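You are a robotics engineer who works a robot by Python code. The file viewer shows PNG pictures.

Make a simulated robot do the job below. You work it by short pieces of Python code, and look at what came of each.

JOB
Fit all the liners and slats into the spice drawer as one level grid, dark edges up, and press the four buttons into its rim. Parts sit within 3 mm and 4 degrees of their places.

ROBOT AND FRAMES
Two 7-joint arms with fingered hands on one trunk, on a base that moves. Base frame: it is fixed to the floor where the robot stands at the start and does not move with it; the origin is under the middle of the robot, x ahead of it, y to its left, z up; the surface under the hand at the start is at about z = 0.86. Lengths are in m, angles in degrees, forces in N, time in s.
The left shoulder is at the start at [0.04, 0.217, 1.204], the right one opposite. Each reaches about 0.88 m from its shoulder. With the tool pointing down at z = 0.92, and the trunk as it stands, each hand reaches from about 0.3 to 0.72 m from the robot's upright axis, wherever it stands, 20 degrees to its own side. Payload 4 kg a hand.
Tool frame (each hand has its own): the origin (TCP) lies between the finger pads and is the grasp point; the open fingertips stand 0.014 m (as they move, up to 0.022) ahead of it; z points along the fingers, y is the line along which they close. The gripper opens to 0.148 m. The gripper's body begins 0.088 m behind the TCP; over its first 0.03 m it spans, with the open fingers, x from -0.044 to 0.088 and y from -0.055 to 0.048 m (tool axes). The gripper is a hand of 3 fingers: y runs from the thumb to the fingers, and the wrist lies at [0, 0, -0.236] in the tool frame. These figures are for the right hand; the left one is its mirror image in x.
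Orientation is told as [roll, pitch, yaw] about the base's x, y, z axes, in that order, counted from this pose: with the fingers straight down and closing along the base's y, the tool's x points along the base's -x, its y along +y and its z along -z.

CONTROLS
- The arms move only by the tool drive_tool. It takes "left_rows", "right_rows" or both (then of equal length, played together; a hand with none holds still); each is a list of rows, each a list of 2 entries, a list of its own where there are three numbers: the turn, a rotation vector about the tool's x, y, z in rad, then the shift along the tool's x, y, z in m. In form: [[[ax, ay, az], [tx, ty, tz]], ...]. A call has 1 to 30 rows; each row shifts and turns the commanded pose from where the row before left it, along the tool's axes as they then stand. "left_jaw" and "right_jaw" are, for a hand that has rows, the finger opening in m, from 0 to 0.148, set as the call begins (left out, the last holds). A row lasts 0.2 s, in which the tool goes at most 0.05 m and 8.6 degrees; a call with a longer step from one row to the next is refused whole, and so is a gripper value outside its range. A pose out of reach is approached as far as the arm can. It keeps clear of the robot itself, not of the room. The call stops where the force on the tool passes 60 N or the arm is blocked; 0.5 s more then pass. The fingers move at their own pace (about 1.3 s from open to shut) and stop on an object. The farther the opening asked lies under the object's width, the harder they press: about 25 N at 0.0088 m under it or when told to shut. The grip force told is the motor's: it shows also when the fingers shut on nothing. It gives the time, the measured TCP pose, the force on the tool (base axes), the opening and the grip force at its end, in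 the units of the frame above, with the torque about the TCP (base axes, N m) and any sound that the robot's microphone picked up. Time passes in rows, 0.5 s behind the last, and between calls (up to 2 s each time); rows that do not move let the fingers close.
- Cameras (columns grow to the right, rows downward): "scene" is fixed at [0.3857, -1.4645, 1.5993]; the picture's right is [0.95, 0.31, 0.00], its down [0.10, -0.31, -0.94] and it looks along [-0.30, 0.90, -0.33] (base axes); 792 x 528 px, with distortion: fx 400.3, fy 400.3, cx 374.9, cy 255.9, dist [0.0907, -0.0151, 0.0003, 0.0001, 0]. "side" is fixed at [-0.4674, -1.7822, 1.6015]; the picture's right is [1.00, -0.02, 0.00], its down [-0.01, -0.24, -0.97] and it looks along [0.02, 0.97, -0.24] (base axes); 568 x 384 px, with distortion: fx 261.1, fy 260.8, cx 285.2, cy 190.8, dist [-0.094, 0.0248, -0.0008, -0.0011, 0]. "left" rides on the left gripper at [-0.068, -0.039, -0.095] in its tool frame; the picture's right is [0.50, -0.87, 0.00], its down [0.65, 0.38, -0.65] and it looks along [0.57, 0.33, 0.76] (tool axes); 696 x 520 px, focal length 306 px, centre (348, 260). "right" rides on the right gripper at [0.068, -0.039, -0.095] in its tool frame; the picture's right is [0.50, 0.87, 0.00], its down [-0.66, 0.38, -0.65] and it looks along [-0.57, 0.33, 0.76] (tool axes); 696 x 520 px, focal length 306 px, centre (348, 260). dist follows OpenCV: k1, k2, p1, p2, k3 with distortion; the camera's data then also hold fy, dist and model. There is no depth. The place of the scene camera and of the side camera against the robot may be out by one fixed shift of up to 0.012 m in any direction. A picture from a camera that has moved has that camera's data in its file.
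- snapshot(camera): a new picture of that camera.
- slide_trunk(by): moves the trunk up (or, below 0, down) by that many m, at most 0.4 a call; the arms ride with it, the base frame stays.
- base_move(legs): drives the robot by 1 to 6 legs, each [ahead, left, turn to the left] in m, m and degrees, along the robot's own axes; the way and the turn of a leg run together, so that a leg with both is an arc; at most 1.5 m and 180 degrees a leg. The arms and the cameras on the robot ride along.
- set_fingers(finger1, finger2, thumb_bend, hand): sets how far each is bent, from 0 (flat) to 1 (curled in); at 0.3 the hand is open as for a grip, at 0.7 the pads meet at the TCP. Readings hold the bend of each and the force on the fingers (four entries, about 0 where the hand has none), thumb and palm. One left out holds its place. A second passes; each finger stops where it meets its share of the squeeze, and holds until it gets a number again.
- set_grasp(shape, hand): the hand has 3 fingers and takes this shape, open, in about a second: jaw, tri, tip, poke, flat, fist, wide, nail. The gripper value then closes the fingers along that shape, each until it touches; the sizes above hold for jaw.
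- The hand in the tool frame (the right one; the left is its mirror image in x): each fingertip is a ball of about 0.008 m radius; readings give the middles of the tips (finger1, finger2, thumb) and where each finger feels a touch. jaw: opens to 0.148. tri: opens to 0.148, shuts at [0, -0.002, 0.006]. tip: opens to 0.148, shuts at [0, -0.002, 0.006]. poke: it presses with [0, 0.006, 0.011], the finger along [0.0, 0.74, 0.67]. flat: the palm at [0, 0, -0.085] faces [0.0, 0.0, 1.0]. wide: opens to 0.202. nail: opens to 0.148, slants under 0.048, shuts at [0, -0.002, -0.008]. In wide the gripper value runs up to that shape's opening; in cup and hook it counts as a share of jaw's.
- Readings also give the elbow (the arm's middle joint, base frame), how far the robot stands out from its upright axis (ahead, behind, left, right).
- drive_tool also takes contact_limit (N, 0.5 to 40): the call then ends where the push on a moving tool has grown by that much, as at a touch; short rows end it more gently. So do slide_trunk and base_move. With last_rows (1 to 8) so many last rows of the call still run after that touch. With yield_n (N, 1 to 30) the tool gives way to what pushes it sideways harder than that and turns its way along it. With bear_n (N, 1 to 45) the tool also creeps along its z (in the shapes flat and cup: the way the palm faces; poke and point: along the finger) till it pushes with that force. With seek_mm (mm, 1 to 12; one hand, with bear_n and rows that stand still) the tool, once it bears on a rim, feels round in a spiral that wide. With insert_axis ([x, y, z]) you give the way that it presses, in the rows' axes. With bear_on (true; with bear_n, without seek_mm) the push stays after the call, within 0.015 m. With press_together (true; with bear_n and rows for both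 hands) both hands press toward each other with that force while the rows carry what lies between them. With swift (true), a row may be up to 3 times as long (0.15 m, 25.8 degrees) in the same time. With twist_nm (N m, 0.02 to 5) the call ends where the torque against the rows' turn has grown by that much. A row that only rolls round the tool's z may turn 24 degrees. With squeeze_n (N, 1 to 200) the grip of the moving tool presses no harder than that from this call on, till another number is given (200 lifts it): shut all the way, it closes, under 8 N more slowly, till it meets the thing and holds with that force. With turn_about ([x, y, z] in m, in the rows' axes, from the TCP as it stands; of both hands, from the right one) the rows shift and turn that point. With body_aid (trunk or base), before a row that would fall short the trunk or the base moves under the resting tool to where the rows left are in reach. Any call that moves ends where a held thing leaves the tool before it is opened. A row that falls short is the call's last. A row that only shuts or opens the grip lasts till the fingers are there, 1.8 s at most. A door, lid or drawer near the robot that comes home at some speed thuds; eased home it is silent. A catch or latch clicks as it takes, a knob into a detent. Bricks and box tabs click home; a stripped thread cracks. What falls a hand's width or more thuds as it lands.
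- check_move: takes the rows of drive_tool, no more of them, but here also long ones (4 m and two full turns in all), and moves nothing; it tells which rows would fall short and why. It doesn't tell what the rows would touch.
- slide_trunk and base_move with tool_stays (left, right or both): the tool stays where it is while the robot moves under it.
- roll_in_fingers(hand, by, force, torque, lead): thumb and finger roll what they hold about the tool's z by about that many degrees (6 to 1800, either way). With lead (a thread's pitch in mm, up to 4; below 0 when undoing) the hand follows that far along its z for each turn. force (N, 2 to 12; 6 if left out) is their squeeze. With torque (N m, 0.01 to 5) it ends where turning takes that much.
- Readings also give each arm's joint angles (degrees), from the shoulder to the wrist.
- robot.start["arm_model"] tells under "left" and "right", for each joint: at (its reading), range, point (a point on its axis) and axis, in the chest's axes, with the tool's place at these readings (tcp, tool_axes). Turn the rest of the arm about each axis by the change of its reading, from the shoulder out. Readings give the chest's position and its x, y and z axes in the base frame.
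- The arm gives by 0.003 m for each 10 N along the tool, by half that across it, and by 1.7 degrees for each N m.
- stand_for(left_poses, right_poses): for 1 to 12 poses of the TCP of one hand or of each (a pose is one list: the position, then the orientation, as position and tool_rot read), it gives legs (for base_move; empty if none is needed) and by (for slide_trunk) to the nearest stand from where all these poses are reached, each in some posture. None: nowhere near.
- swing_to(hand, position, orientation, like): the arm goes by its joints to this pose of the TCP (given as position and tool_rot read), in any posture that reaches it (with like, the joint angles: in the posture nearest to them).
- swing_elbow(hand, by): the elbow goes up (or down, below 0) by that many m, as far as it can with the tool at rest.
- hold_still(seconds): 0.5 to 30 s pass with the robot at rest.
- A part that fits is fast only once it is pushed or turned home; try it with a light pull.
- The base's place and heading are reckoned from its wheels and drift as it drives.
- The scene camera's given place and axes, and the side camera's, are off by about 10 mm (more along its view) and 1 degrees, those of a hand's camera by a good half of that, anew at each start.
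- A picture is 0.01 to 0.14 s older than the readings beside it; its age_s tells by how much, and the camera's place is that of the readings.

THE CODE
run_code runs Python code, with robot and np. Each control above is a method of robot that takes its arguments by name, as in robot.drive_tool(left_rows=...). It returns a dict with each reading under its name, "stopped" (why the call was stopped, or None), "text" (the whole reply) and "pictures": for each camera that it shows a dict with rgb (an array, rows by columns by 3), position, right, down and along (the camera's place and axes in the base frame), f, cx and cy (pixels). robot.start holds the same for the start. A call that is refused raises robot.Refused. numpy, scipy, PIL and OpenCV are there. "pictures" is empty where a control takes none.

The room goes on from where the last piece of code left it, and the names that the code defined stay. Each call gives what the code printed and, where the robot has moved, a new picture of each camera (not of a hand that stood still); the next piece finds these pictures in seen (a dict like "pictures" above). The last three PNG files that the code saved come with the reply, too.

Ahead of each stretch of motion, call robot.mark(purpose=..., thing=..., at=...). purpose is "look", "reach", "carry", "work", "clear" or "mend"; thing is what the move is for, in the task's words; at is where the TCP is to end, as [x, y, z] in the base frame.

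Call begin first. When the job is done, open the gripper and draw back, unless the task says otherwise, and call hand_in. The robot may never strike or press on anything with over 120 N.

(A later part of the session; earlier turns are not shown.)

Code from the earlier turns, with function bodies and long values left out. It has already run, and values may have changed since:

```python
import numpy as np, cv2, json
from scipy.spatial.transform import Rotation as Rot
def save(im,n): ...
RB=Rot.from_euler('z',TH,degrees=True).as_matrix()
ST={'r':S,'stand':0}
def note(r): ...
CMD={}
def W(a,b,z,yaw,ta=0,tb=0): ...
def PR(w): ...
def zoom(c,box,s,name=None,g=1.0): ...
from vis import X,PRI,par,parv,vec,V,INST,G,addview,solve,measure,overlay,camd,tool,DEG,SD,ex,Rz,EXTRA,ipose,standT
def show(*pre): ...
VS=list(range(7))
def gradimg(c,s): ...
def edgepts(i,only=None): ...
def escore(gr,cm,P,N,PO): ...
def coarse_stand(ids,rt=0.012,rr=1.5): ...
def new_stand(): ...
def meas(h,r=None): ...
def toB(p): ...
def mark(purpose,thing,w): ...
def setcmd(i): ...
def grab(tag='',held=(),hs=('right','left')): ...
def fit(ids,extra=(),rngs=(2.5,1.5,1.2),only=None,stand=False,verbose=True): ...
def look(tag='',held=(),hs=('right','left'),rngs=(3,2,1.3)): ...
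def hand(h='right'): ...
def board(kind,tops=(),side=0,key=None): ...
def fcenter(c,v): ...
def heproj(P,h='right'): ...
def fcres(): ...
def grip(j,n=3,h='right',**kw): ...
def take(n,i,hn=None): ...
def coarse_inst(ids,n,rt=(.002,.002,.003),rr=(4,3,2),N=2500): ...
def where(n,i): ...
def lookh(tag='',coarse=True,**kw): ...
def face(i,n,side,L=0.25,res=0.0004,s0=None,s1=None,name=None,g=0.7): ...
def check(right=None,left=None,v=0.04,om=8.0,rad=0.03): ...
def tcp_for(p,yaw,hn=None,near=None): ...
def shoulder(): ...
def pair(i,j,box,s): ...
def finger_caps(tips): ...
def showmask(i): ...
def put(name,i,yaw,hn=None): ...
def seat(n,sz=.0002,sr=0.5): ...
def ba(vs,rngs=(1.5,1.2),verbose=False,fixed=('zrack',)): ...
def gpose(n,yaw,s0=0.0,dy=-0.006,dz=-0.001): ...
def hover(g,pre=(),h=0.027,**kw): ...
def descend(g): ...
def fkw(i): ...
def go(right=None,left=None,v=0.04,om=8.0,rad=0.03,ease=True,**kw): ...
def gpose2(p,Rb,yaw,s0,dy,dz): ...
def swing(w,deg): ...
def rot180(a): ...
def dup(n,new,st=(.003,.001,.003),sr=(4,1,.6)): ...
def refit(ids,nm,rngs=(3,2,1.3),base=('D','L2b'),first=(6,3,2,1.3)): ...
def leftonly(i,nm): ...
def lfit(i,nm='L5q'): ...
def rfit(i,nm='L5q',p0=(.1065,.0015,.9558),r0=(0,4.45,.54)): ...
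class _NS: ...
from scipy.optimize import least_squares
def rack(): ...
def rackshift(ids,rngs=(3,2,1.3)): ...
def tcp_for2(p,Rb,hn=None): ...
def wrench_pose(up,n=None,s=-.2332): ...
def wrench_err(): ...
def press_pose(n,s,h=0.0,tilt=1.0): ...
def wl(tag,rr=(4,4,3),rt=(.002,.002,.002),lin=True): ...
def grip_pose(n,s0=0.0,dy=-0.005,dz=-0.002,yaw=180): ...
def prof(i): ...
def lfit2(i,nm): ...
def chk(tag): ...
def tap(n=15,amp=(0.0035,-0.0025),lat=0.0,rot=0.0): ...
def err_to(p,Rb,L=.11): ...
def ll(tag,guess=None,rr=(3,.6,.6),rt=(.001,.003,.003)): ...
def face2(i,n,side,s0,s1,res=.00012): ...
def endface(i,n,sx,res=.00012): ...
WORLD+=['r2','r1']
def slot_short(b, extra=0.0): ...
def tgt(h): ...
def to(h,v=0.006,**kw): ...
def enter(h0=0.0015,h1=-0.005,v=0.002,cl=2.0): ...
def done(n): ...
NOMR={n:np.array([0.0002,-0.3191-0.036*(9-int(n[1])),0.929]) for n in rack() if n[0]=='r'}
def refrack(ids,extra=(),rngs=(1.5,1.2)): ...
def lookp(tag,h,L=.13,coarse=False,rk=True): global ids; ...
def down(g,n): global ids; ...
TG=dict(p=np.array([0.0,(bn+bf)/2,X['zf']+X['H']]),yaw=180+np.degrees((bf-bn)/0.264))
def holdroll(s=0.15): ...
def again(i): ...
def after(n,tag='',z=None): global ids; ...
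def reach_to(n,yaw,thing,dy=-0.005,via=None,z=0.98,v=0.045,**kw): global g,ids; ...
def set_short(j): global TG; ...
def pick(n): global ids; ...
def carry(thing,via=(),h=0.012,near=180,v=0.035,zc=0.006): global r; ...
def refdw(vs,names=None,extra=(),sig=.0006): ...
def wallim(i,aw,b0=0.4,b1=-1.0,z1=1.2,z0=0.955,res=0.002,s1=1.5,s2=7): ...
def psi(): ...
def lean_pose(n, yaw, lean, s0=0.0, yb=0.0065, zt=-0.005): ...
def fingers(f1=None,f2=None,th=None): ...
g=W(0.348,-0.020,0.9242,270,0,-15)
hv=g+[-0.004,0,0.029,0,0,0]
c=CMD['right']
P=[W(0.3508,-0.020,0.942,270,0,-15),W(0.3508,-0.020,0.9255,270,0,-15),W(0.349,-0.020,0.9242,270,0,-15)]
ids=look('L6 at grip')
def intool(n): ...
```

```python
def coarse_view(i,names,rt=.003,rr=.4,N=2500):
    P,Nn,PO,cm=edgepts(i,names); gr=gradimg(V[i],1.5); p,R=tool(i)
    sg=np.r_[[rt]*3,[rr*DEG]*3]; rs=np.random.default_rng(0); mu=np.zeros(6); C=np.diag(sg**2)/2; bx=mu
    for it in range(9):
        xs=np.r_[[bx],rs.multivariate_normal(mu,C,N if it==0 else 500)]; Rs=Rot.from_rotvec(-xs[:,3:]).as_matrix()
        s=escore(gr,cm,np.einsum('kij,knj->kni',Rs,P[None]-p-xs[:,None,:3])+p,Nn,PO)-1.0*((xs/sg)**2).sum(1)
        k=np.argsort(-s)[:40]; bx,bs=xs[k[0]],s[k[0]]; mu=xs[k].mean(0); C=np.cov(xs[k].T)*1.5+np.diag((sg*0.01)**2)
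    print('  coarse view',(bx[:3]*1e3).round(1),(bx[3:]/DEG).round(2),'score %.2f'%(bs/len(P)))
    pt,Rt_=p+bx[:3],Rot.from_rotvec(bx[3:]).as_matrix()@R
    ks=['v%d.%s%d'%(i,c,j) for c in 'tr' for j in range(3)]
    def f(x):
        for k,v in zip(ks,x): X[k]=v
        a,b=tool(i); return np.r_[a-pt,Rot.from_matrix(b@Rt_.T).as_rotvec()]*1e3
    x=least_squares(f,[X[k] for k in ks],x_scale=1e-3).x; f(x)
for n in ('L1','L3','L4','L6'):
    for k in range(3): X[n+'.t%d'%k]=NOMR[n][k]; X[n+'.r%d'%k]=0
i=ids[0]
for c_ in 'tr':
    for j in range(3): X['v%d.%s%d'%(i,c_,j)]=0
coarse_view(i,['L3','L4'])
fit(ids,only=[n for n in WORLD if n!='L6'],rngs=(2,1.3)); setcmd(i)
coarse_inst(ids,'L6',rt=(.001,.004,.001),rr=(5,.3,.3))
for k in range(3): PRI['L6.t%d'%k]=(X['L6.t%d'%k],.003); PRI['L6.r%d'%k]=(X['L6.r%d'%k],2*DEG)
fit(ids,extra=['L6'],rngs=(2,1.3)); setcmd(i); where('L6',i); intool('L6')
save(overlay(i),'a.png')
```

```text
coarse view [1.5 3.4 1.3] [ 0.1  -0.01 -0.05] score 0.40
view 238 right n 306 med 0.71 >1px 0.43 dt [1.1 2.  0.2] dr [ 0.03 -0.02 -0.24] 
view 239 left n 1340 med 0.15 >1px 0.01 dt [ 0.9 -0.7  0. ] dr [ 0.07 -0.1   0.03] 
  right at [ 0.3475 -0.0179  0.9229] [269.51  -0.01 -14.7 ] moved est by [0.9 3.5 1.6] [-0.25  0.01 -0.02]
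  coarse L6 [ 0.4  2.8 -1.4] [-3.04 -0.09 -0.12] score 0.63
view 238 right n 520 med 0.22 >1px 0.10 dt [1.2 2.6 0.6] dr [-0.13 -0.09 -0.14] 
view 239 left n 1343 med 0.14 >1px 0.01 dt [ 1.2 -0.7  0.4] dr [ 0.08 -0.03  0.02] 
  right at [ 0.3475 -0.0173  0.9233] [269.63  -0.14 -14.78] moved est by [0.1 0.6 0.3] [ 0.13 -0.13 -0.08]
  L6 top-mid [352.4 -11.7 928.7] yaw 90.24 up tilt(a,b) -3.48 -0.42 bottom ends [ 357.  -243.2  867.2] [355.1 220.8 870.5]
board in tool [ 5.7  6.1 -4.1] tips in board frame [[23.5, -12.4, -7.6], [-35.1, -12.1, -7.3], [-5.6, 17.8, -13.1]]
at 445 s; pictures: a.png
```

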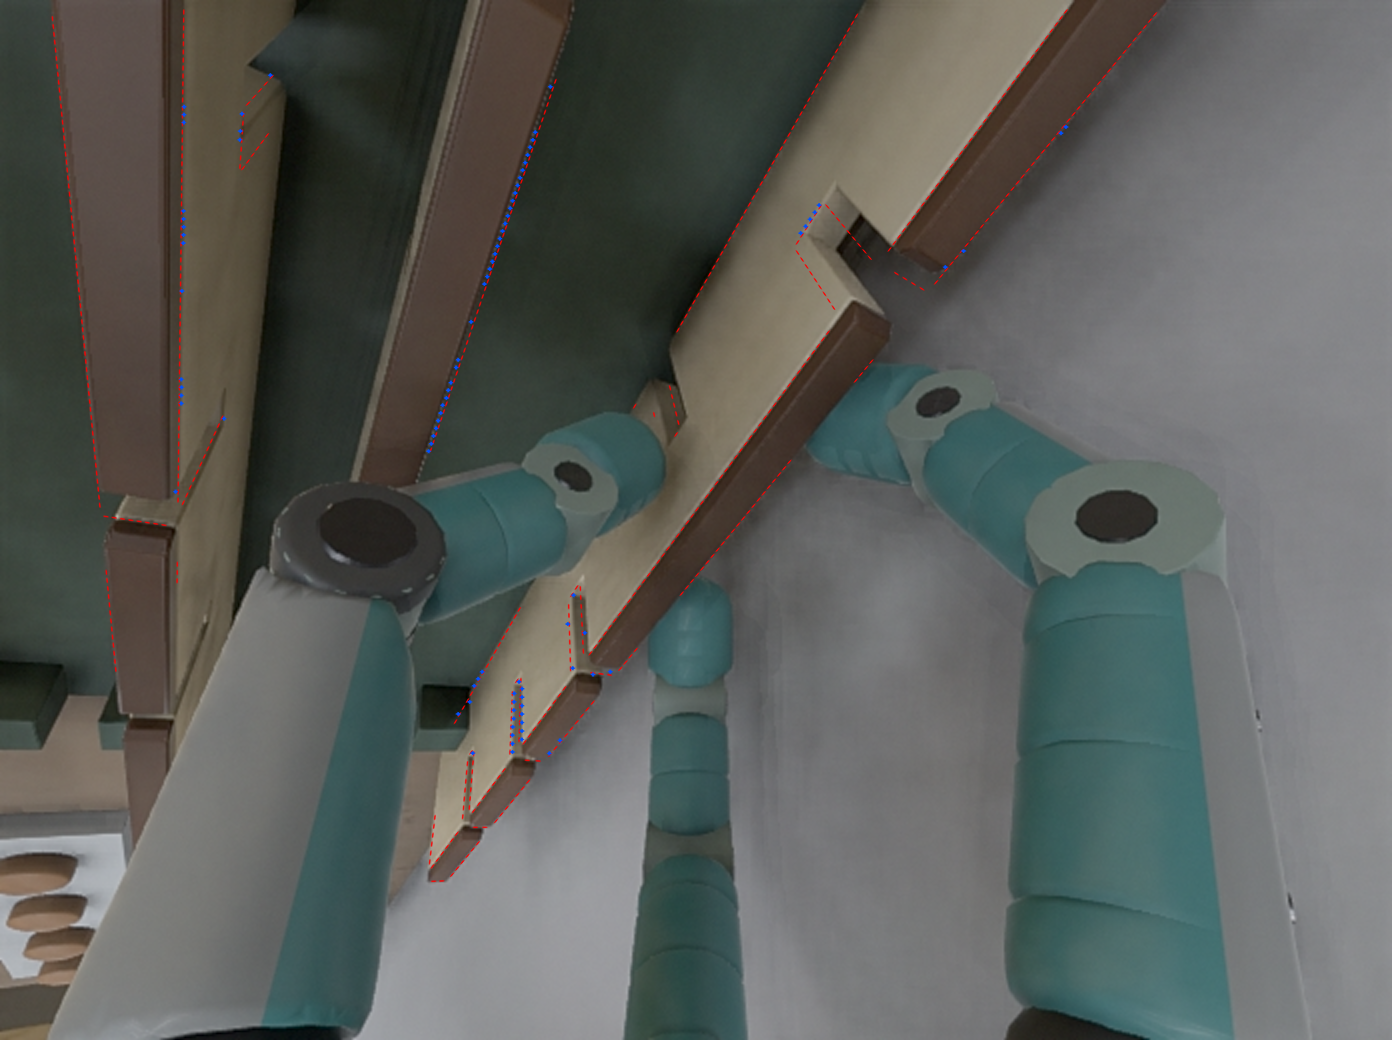

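```python
for n in ('L1','L3','L4','L6'):
    for k in range(3): X[n+'.t%d'%k]=NOMR[n][k]; X[n+'.r%d'%k]=0
for c_ in 'tr':
    for j in range(3): X['v%d.%s%d'%(i,c_,j)]=0
X['v%d.t0'%i]=0.001
coarse_inst(ids[:1],'L6',rt=(.003,.005,.001),rr=(5,.2,.3),N=8000)
for n in ('L3','L4'): coarse_inst(ids[:1],n,rt=(.002,.001,.001),rr=(1,.1,.2))
for k in range(3): PRI['L6.t%d'%k]=([X['L6.t0'],NOMR['L6'][1],.929][k],[.003,.0007,.0004][k]); PRI['L6.r%d'%k]=([X['L6.r0'],0,0][k],[2*DEG,.05*DEG,.3*DEG][k])
fit(ids,extra=['L6','L3','L4'],rngs=(3,2,1.3,1.2)); setcmd(i); where('L6',i); where('L4',i); where('L3',i); intool('L6')
save(overlay(i),'a.png')
```

```text
coarse L6 [ 1.9  3.6 -1.1] [-3.34 -0.06 -0.  ] score 0.63
  coarse L3 [1.4 0.1 0.5] [-0.45 -0.    0.02] score 0.39
  coarse L4 [ 0.1  0.6 -0.5] [-0.17 -0.    0.02] score 0.43
view 238 right n 546 med 0.18 >1px 0.02 dt [ 1.3 -1.4  1.1] dr [-0.09 -0.07 -0.06] 
view 239 left n 1336 med 0.14 >1px 0.01 dt [ 1.3 -0.7  0.3] dr [ 0.07 -0.03  0.01] 
  right at [ 0.3477 -0.0214  0.9238] [269.7   -0.09 -14.76] moved est by [ 0.1 -4.   0.6] [0.07 0.05 0.02]
  L6 top-mid [352.8 -12.4 928.9] yaw 90.00 up tilt(a,b) -3.26 -0.07 bottom ends [ 356.2 -244.3  868.7] [356.3 219.7 869.3]
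  L4 top-mid [293.7   0.5 929. ] yaw 89.89 up tilt(a,b) 0.08 0.00 bottom ends [ 293.2 -231.5  869. ] [294.1 232.5 869. ]
  L3 top-mid [262.7   0.4 929.2] yaw -89.94 up tilt(a,b) -0.11 -0.02 bottom ends [ 263.1 -231.5  869.1] [262.6 232.5 869.3]
board in tool [ 9.   6.3 -3.6] tips in board frame [[20.3, -12.1, -7.0], [-38.3, -12.0, -7.1], [-8.9, 18.0, -12.7]]
at 445 s; pictures: a.png
```

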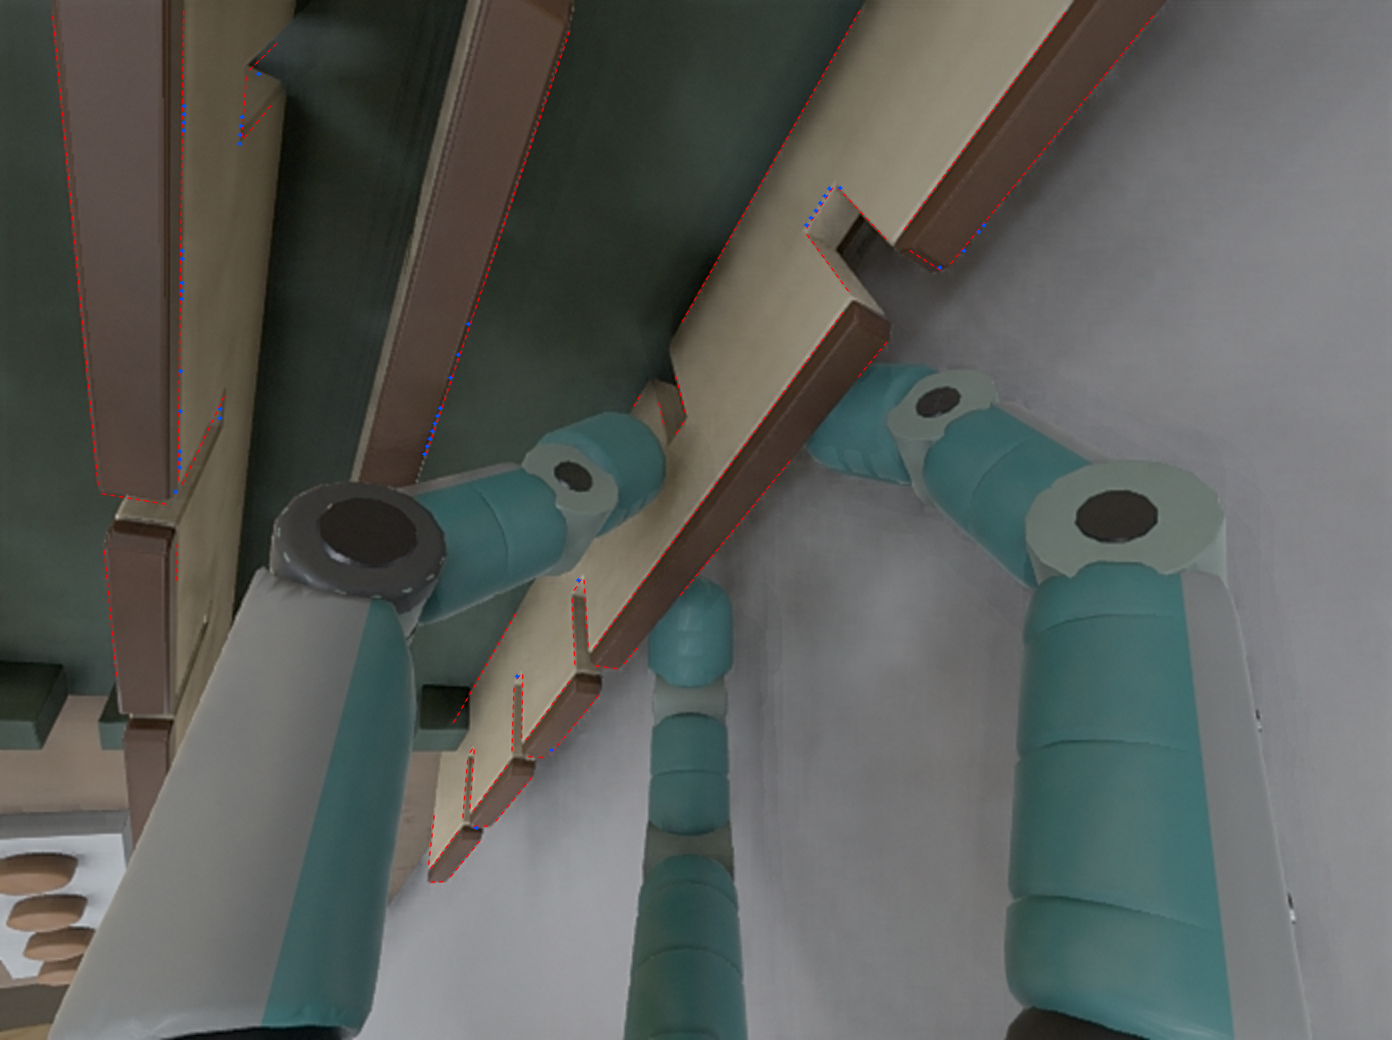

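```python
hn=take('L6',ids[0],'L6h%d'%ids[0]); ST['roll']=None
r=fingers(th=0.80)
ids=lookh('L6 gripped',coarse=True,rt=(.002,.004,.003),rr=(6,1,1))
intool(ST['held'])
save(overlay(ids[0]),'a.png')
```

```text
t=446.0 None bend [0.55, 0.55, 0.83] fingers F [-3.2 -0.2  0.5] T [-0.01  0.05  0.04]
  tips [[29.8, 20.0, 6.8], [-30.7, 21.1, 7.0], [-0.4, 3.1, 0.3]] ff [10.4, 10.0, 0.0, 0.0, 22.9, 0.0] w 0.0196 g 21.5 [('right_touch', [[0.0303, 0.0159, 0.004], [-0.0312, 0.0162, 0.0044], [0.0004, 0.0069, 0.0055]])]
view 240 right n 128 med 0.41 >1px 0.12 dt [ 0.9 -1.  -0.1] dr [-0.02  0.01  0.03] 
view 241 left n 1260 med 0.13 >1px 0.01 dt [ 1.1 -0.7  0.1] dr [ 0.07 -0.06  0.01] 
  right at [ 0.346  -0.0216  0.9237] [269.91  -0.16 -14.52] moved est by [-1.6 -0.2 -0.1] [ 0.21 -0.08  0.24]
  left at [-0.1708  0.3612  1.1304] [146.    -0.19  -0.2 ] moved est by [0.1 0.1 0.1] [-0.03 -0.01  0.02]
  coarse L6h240 [ 0.1 -5.5  0.9] [ 4.34 -0.26  0.14] score 0.75
view 240 right n 512 med 0.23 >1px 0.05 dt [ 1.3 -0.3  0.5] dr [0.04 0.02 0.07] 
view 241 left n 1332 med 0.13 >1px 0.00 dt [ 1.1 -0.7  0.2] dr [ 0.07 -0.06  0.02] 
  right at [ 0.3464 -0.0209  0.9242] [269.94  -0.1  -14.51] moved est by [0.4 0.6 0.5] [0.03 0.07 0.01]
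L6h240.t0=8.90(0.04)  L6h240.t1=12.34(0.07)  L6h240.t2=-2.22(0.13)  L6h240.r0=4.89(0.07)  L6h240.r1=-0.15(0.04)  L6h240.r2=0.06(0.03)
  L6h240 top-mid [357.8 -12.  929.4] yaw 90.29 up tilt(a,b) 1.88 -0.14 bottom ends [ 357.  -243.9  868.9] [354.6 220.1 870.1]
  pts {'right': 338, 'left': 77}
board in tool [ 8.9 12.3 -2.2] tips in board frame [[20.8, -10.0, -6.6], [-39.7, -10.8, -6.2], [-9.3, 8.2, -5.0]]
at 446 s; pictures: scene, right, side, a.png
```

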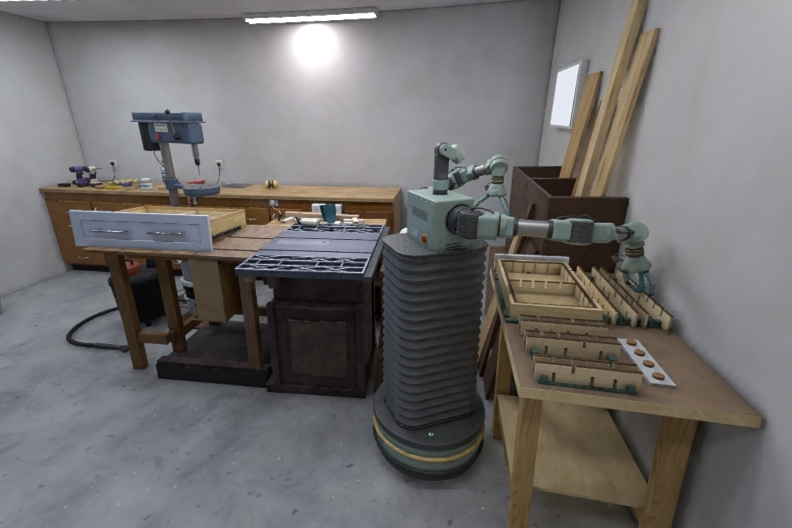

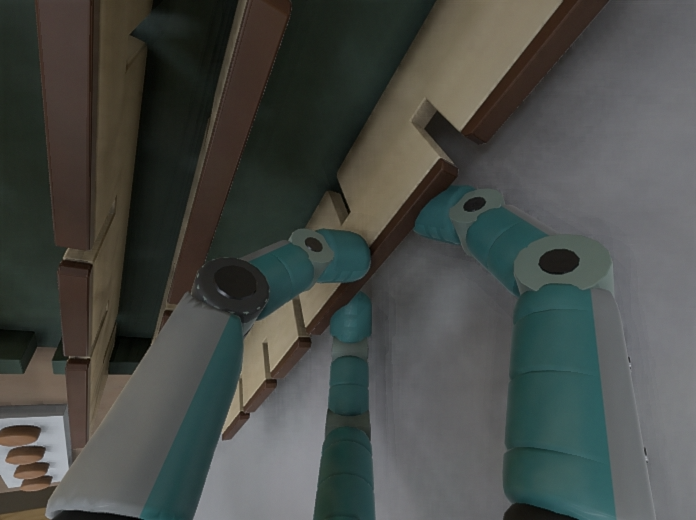

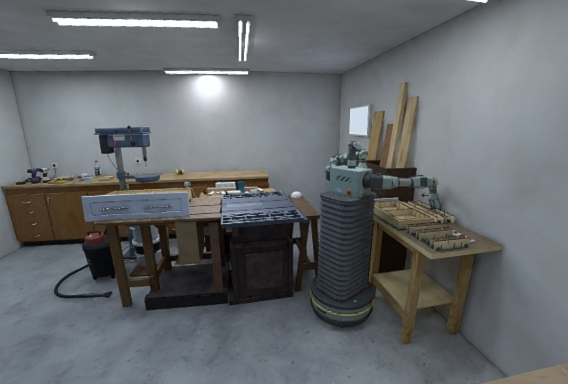

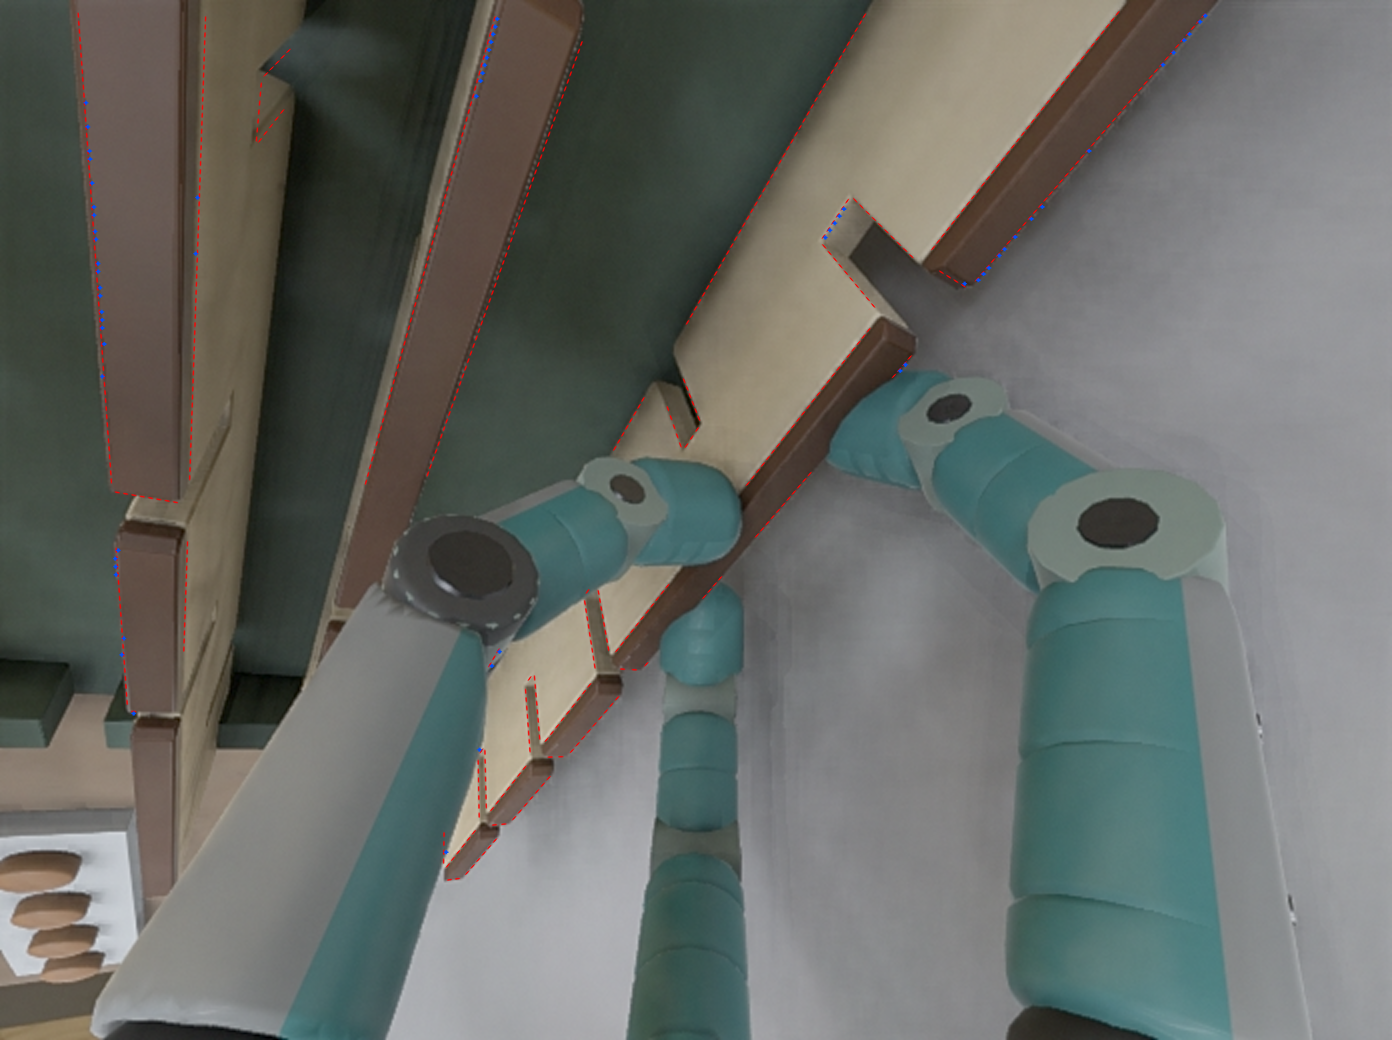

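```python
CMD['right'][0]=0.3477
c=CMD['right'].copy()
mark('carry','long slat',[0.004,-0.008,0.95])
P=[W(0.3448,c[1],c[2]+0.0005,270,0,-15.5),W(0.3445,c[1],c[2]+0.028,270,0,-16)]
r=go(right=P,v=0.005,om=1,rad=0.001,contact_limit=8,still=1); hand()
ids=lookh('L6 lifted',coarse=True,rt=(.002,.003,.003),rr=(5,2,1.5))
intool(ST['held'])
save(overlay(ids[0]),'a.png')
```

```text
t=448.2 right cmd [ 0.3445 -0.0209  0.9522] [270.   0. -16.] err [-1.   1.9 -2.5 -0.1  0.1 -0.2] F [ 0.2 -0.5 -1.8] T [-0.04  0.03  0.03] w 0.0195 g 23.2 q [  92   38 -102   53 -118   84 -158]
   ['stops so far: 1, the hardest at 65 N']
  tips [[29.1, 18.8, 5.4], [-29.1, 19.9, 7.6], [-0.4, 3.1, 0.3]] ff [11.8, 11.5, 0.0, 0.1, 23.6, 0.0] w 0.0195 g 23.2 [('right_touch', [[0.0289, 0.0151, 0.005], [-0.0286, 0.0144, 0.0059], [0.0001, 0.0069, 0.0029]])]
view 242 right n 255 med 0.27 >1px 0.02 dt [0.3 1.3 0.8] dr [ 0.08 -0.02 -0.04] 
view 243 left n 1261 med 0.13 >1px 0.01 dt [ 1.3 -0.8  0.1] dr [ 0.06 -0.05  0.  ] 
  right at [ 0.3442 -0.0185  0.9506] [269.74   0.11 -16.1 ] moved est by [-0.3  2.5 -1.6] [-0.26  0.11 -0.1 ]
  left at [-0.1702  0.3611  1.1303] [146.    -0.19  -0.15] moved est by [ 0.6 -0.1 -0.2] [-0.    0.01  0.05]
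  coarse L6h242 [-0.1  1.2  0.2] [-1.86 -0.2   0.11] score 0.86
view 242 right n 594 med 0.24 >1px 0.01 dt [ 0.2 -1.   1. ] dr [ 0.02 -0.08 -0.04] 
view 243 left n 1339 med 0.13 >1px 0.01 dt [ 1.2 -0.8  0.3] dr [ 0.07 -0.03  0.01] 
  right at [ 0.3442 -0.0207  0.9508] [269.76   0.05 -16.16] moved est by [-0.  -2.3  0.2] [ 0.02 -0.06 -0.06]
L6h242.t0=8.97(0.04)  L6h242.t1=11.21(0.06)  L6h242.t2=-2.38(0.12)  L6h242.r0=3.03(0.07)  L6h242.r1=-0.31(0.04)  L6h242.r2=0.08(0.03)
  L6h242 top-mid [354.4 -11.8 956.2] yaw 90.17 up tilt(a,b) -1.64 -0.49 bottom ends [ 356.8 -243.3  894.2] [355.4 220.7 898.2]
  pts {'right': 336, 'left': 85}
board in tool [ 9.  11.2 -2.4] tips in board frame [[20.0, -9.4, -5.8], [-38.2, -10.7, -7.2], [-9.4, 7.2, -4.6]]
at 448 s; pictures: scene, right, side, a.png
```

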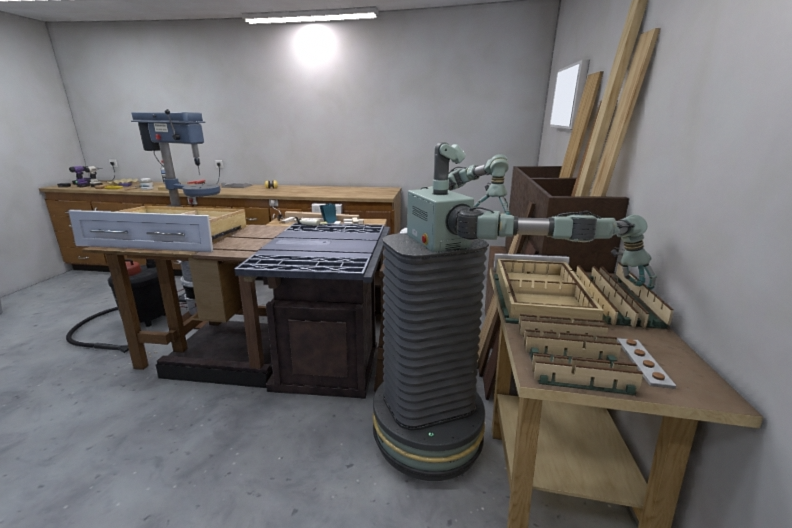

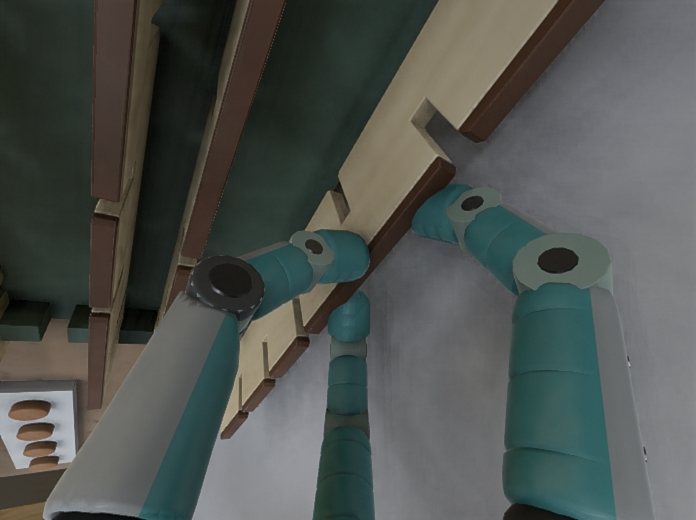

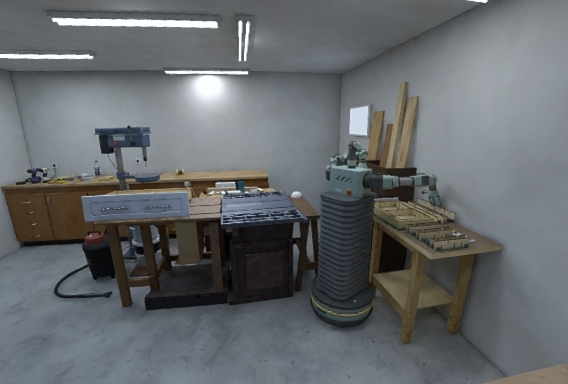

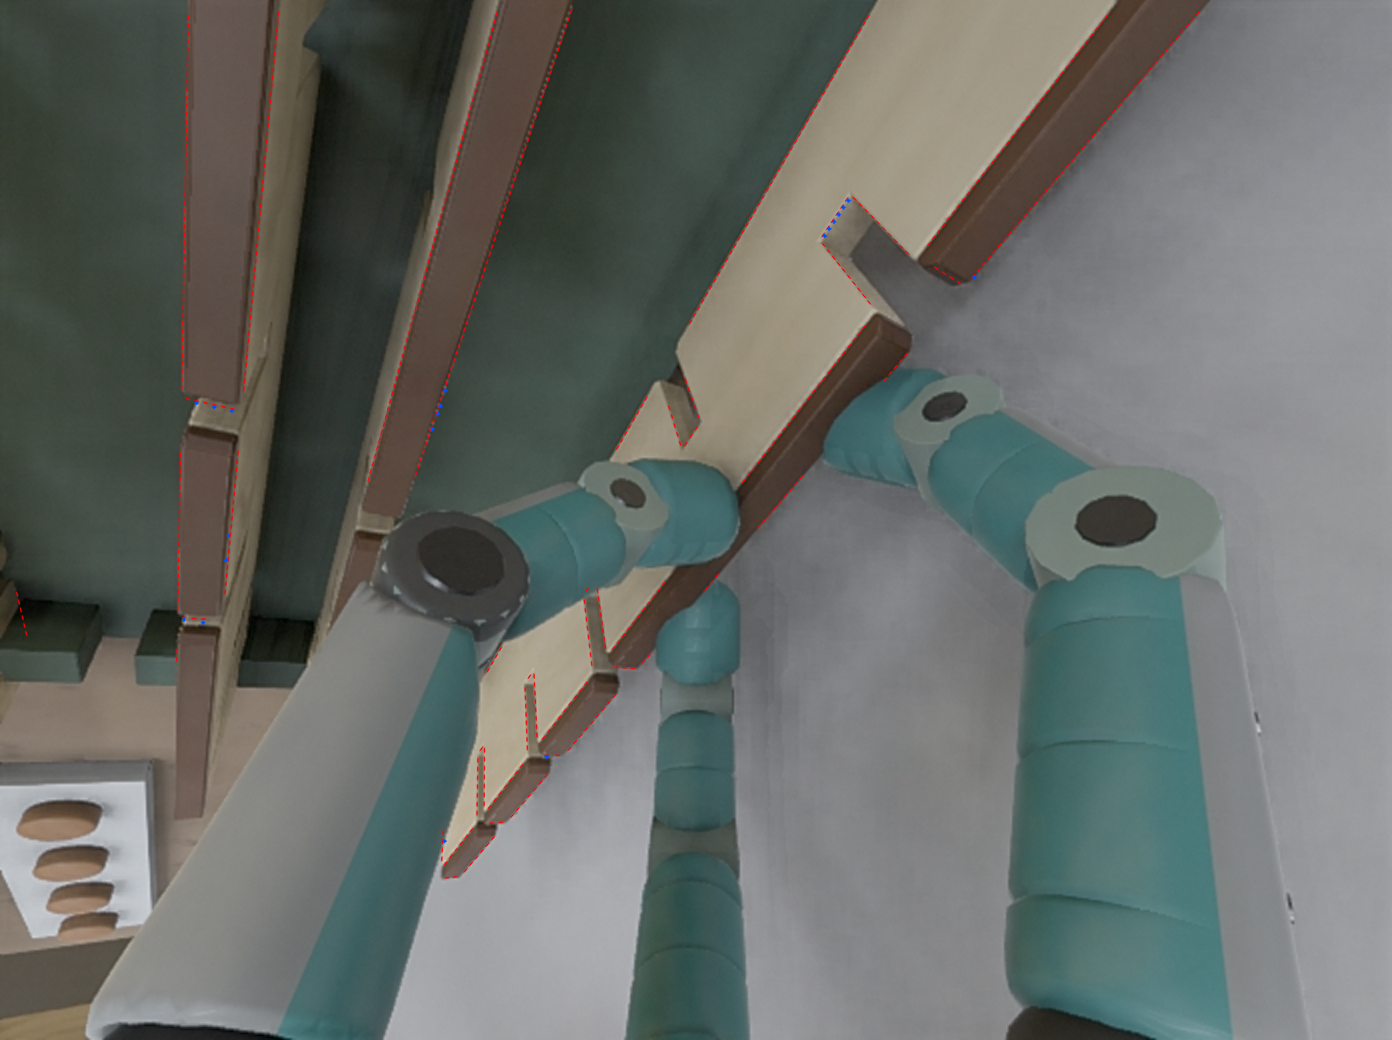

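```python
def set_long(j):
    global TG
    s=X['ga%d'%j]; i=VS[-1]; e=[]
    for n in ('s3b','s7b'):
        p,R=ipose(n,i); e.append(p+R@[s,0,0])
    (ar,br,_),(al,bl,_)=e
    TG=dict(p=np.array([(ar+al)/2,(br+bl)/2,X['zf']+X['H']]),yaw=90-np.degrees((al-ar)/0.467)); print('target',TG,ar,al)
set_long(1)
w=tcp_for(tgt(0.012),TG['yaw'],near=270); print(w)
mark('carry','long slat',tcp_for(tgt(-0.04),TG['yaw'],near=270)[:3])
c=CMD['right'].copy(); u2=c.copy(); u2[2]=w[2]+0.005; u2[0]-=0.014; u3=w.copy(); u3[2]+=0.005; u3[0]+=0.03
r=go(right=[u2,u3,w],v=0.03,om=5,rad=0.012,still=1); hand()
e=lookp('L6 above',0.012,L=.23,coarse=True); show(ST['held']+'.')
save(overlay(ids[0]),'a.png'); save(overlay(ids[1],(200,180,560,460),4),'b.png')
```

```text
target {'p': array([0.0157, 0.0003, 0.9355]), 'yaw': np.float64(90.02783938481139)} 0.01581468526030491 0.015587775131541382
[  0.0054  -0.0087   1.0029 269.6903  -0.4683 -14.5256]
t=452.5 right cmd [ 0.0054 -0.0087  1.0029] [269.69  -0.47 -14.53] err [-2.7 -0.8  1.3  0.2  0.1  0.1] F [ 0.5  0.  -1.6] T [ 0.01 -0.01  0.  ] w 0.0195 g 23.0 q [ 105   51 -102  138 -132  109  -99]
   ['stops so far: 1, the hardest at 65 N']
  tips [[29.1, 18.8, 5.4], [-28.7, 19.1, 7.4], [-0.3, 1.4, -0.3]] ff [11.4, 11.4, 0.0, 0.0, 23.0, 0.0] w 0.0195 g 23.0 [('right_touch', [[0.0294, 0.0141, 0.0049], [-0.0294, 0.0149, 0.0061], [0.0009, 0.0068, 0.005]])]
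view 244 right n 1271 med 0.25 >1px 0.03 dt [ 1.  -0.1  0.3] dr [-0.01 -0.03 -0.14] 
view 245 left n 1116 med 0.12 >1px 0.02 dt [ 1.2 -0.7  0.1] dr [ 0.06 -0.05  0.01] 
  right at [ 0.0045 -0.0103  1.0051] [269.73  -0.55 -14.5 ] moved est by [-0.9 -1.6  2.2] [ 0.04 -0.08  0.02]
  left at [-0.1705  0.3612  1.1303] [146.    -0.2   -0.17] moved est by [-0.3  0.2 -0. ] [-0.   -0.02 -0.02]
  coarse L6h244 [ 0.1 -0.1 -0.1] [-0.91  0.31 -0.13] score 0.72
view 244 right n 1571 med 0.25 >1px 0.02 dt [ 1.  -0.   0.3] dr [-0.02 -0.03 -0.14] 
view 245 left n 1206 med 0.13 >1px 0.01 dt [ 1.2 -0.7  0.3] dr [ 0.07 -0.04  0.  ] 
  right at [ 0.0045 -0.0103  1.0051] [269.73  -0.55 -14.5 ] moved est by [0. 0. 0.] [-0. -0.  0.]
L6h244.t0=9.23(0.04)  L6h244.t1=11.04(0.05)  L6h244.t2=-2.25(0.10)  L6h244.r0=1.89(0.08)  L6h244.r1=-0.24(0.03)  L6h244.r2=0.05(0.02)
  L6h244 top-mid [  14.7   -1.  1010. ] yaw 90.03 up tilt(a,b) -1.11 0.17 bottom ends [  16.  -233.2  950.7] [ 15.8 230.8 949.3]
  pts {'right': 316, 'left': 99}
view 244 right n 1590 med 0.25 >1px 0.03 dt [ 1.  -0.   0.3] dr [-0.01 -0.05 -0.13] 
view 245 left n 1215 med 0.12 >1px 0.02 dt [ 1.  -0.7  0.3] dr [ 0.07 -0.06  0.01] 
  right at [ 0.0045 -0.0103  1.0051] [269.74  -0.55 -14.52] moved est by [-0. -0.  0.] [ 0.01  0.01 -0.02]
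  err top-mid [-1.  -1.3  2. ] bottom -s [ 0.2 -1.5  2.7] +s [ 0.2 -1.5  1.4] rot [-0.17 -1.13  0.  ]
L6h244.t0=9.23(0.04)  L6h244.t1=11.05(0.05)  L6h244.t2=-2.23(0.10)  L6h244.r0=1.89(0.08)  L6h244.r1=-0.23(0.03)  L6h244.r2=0.04(0.02)
at 452 s; pictures: scene, right, side, a.png, b.png
```

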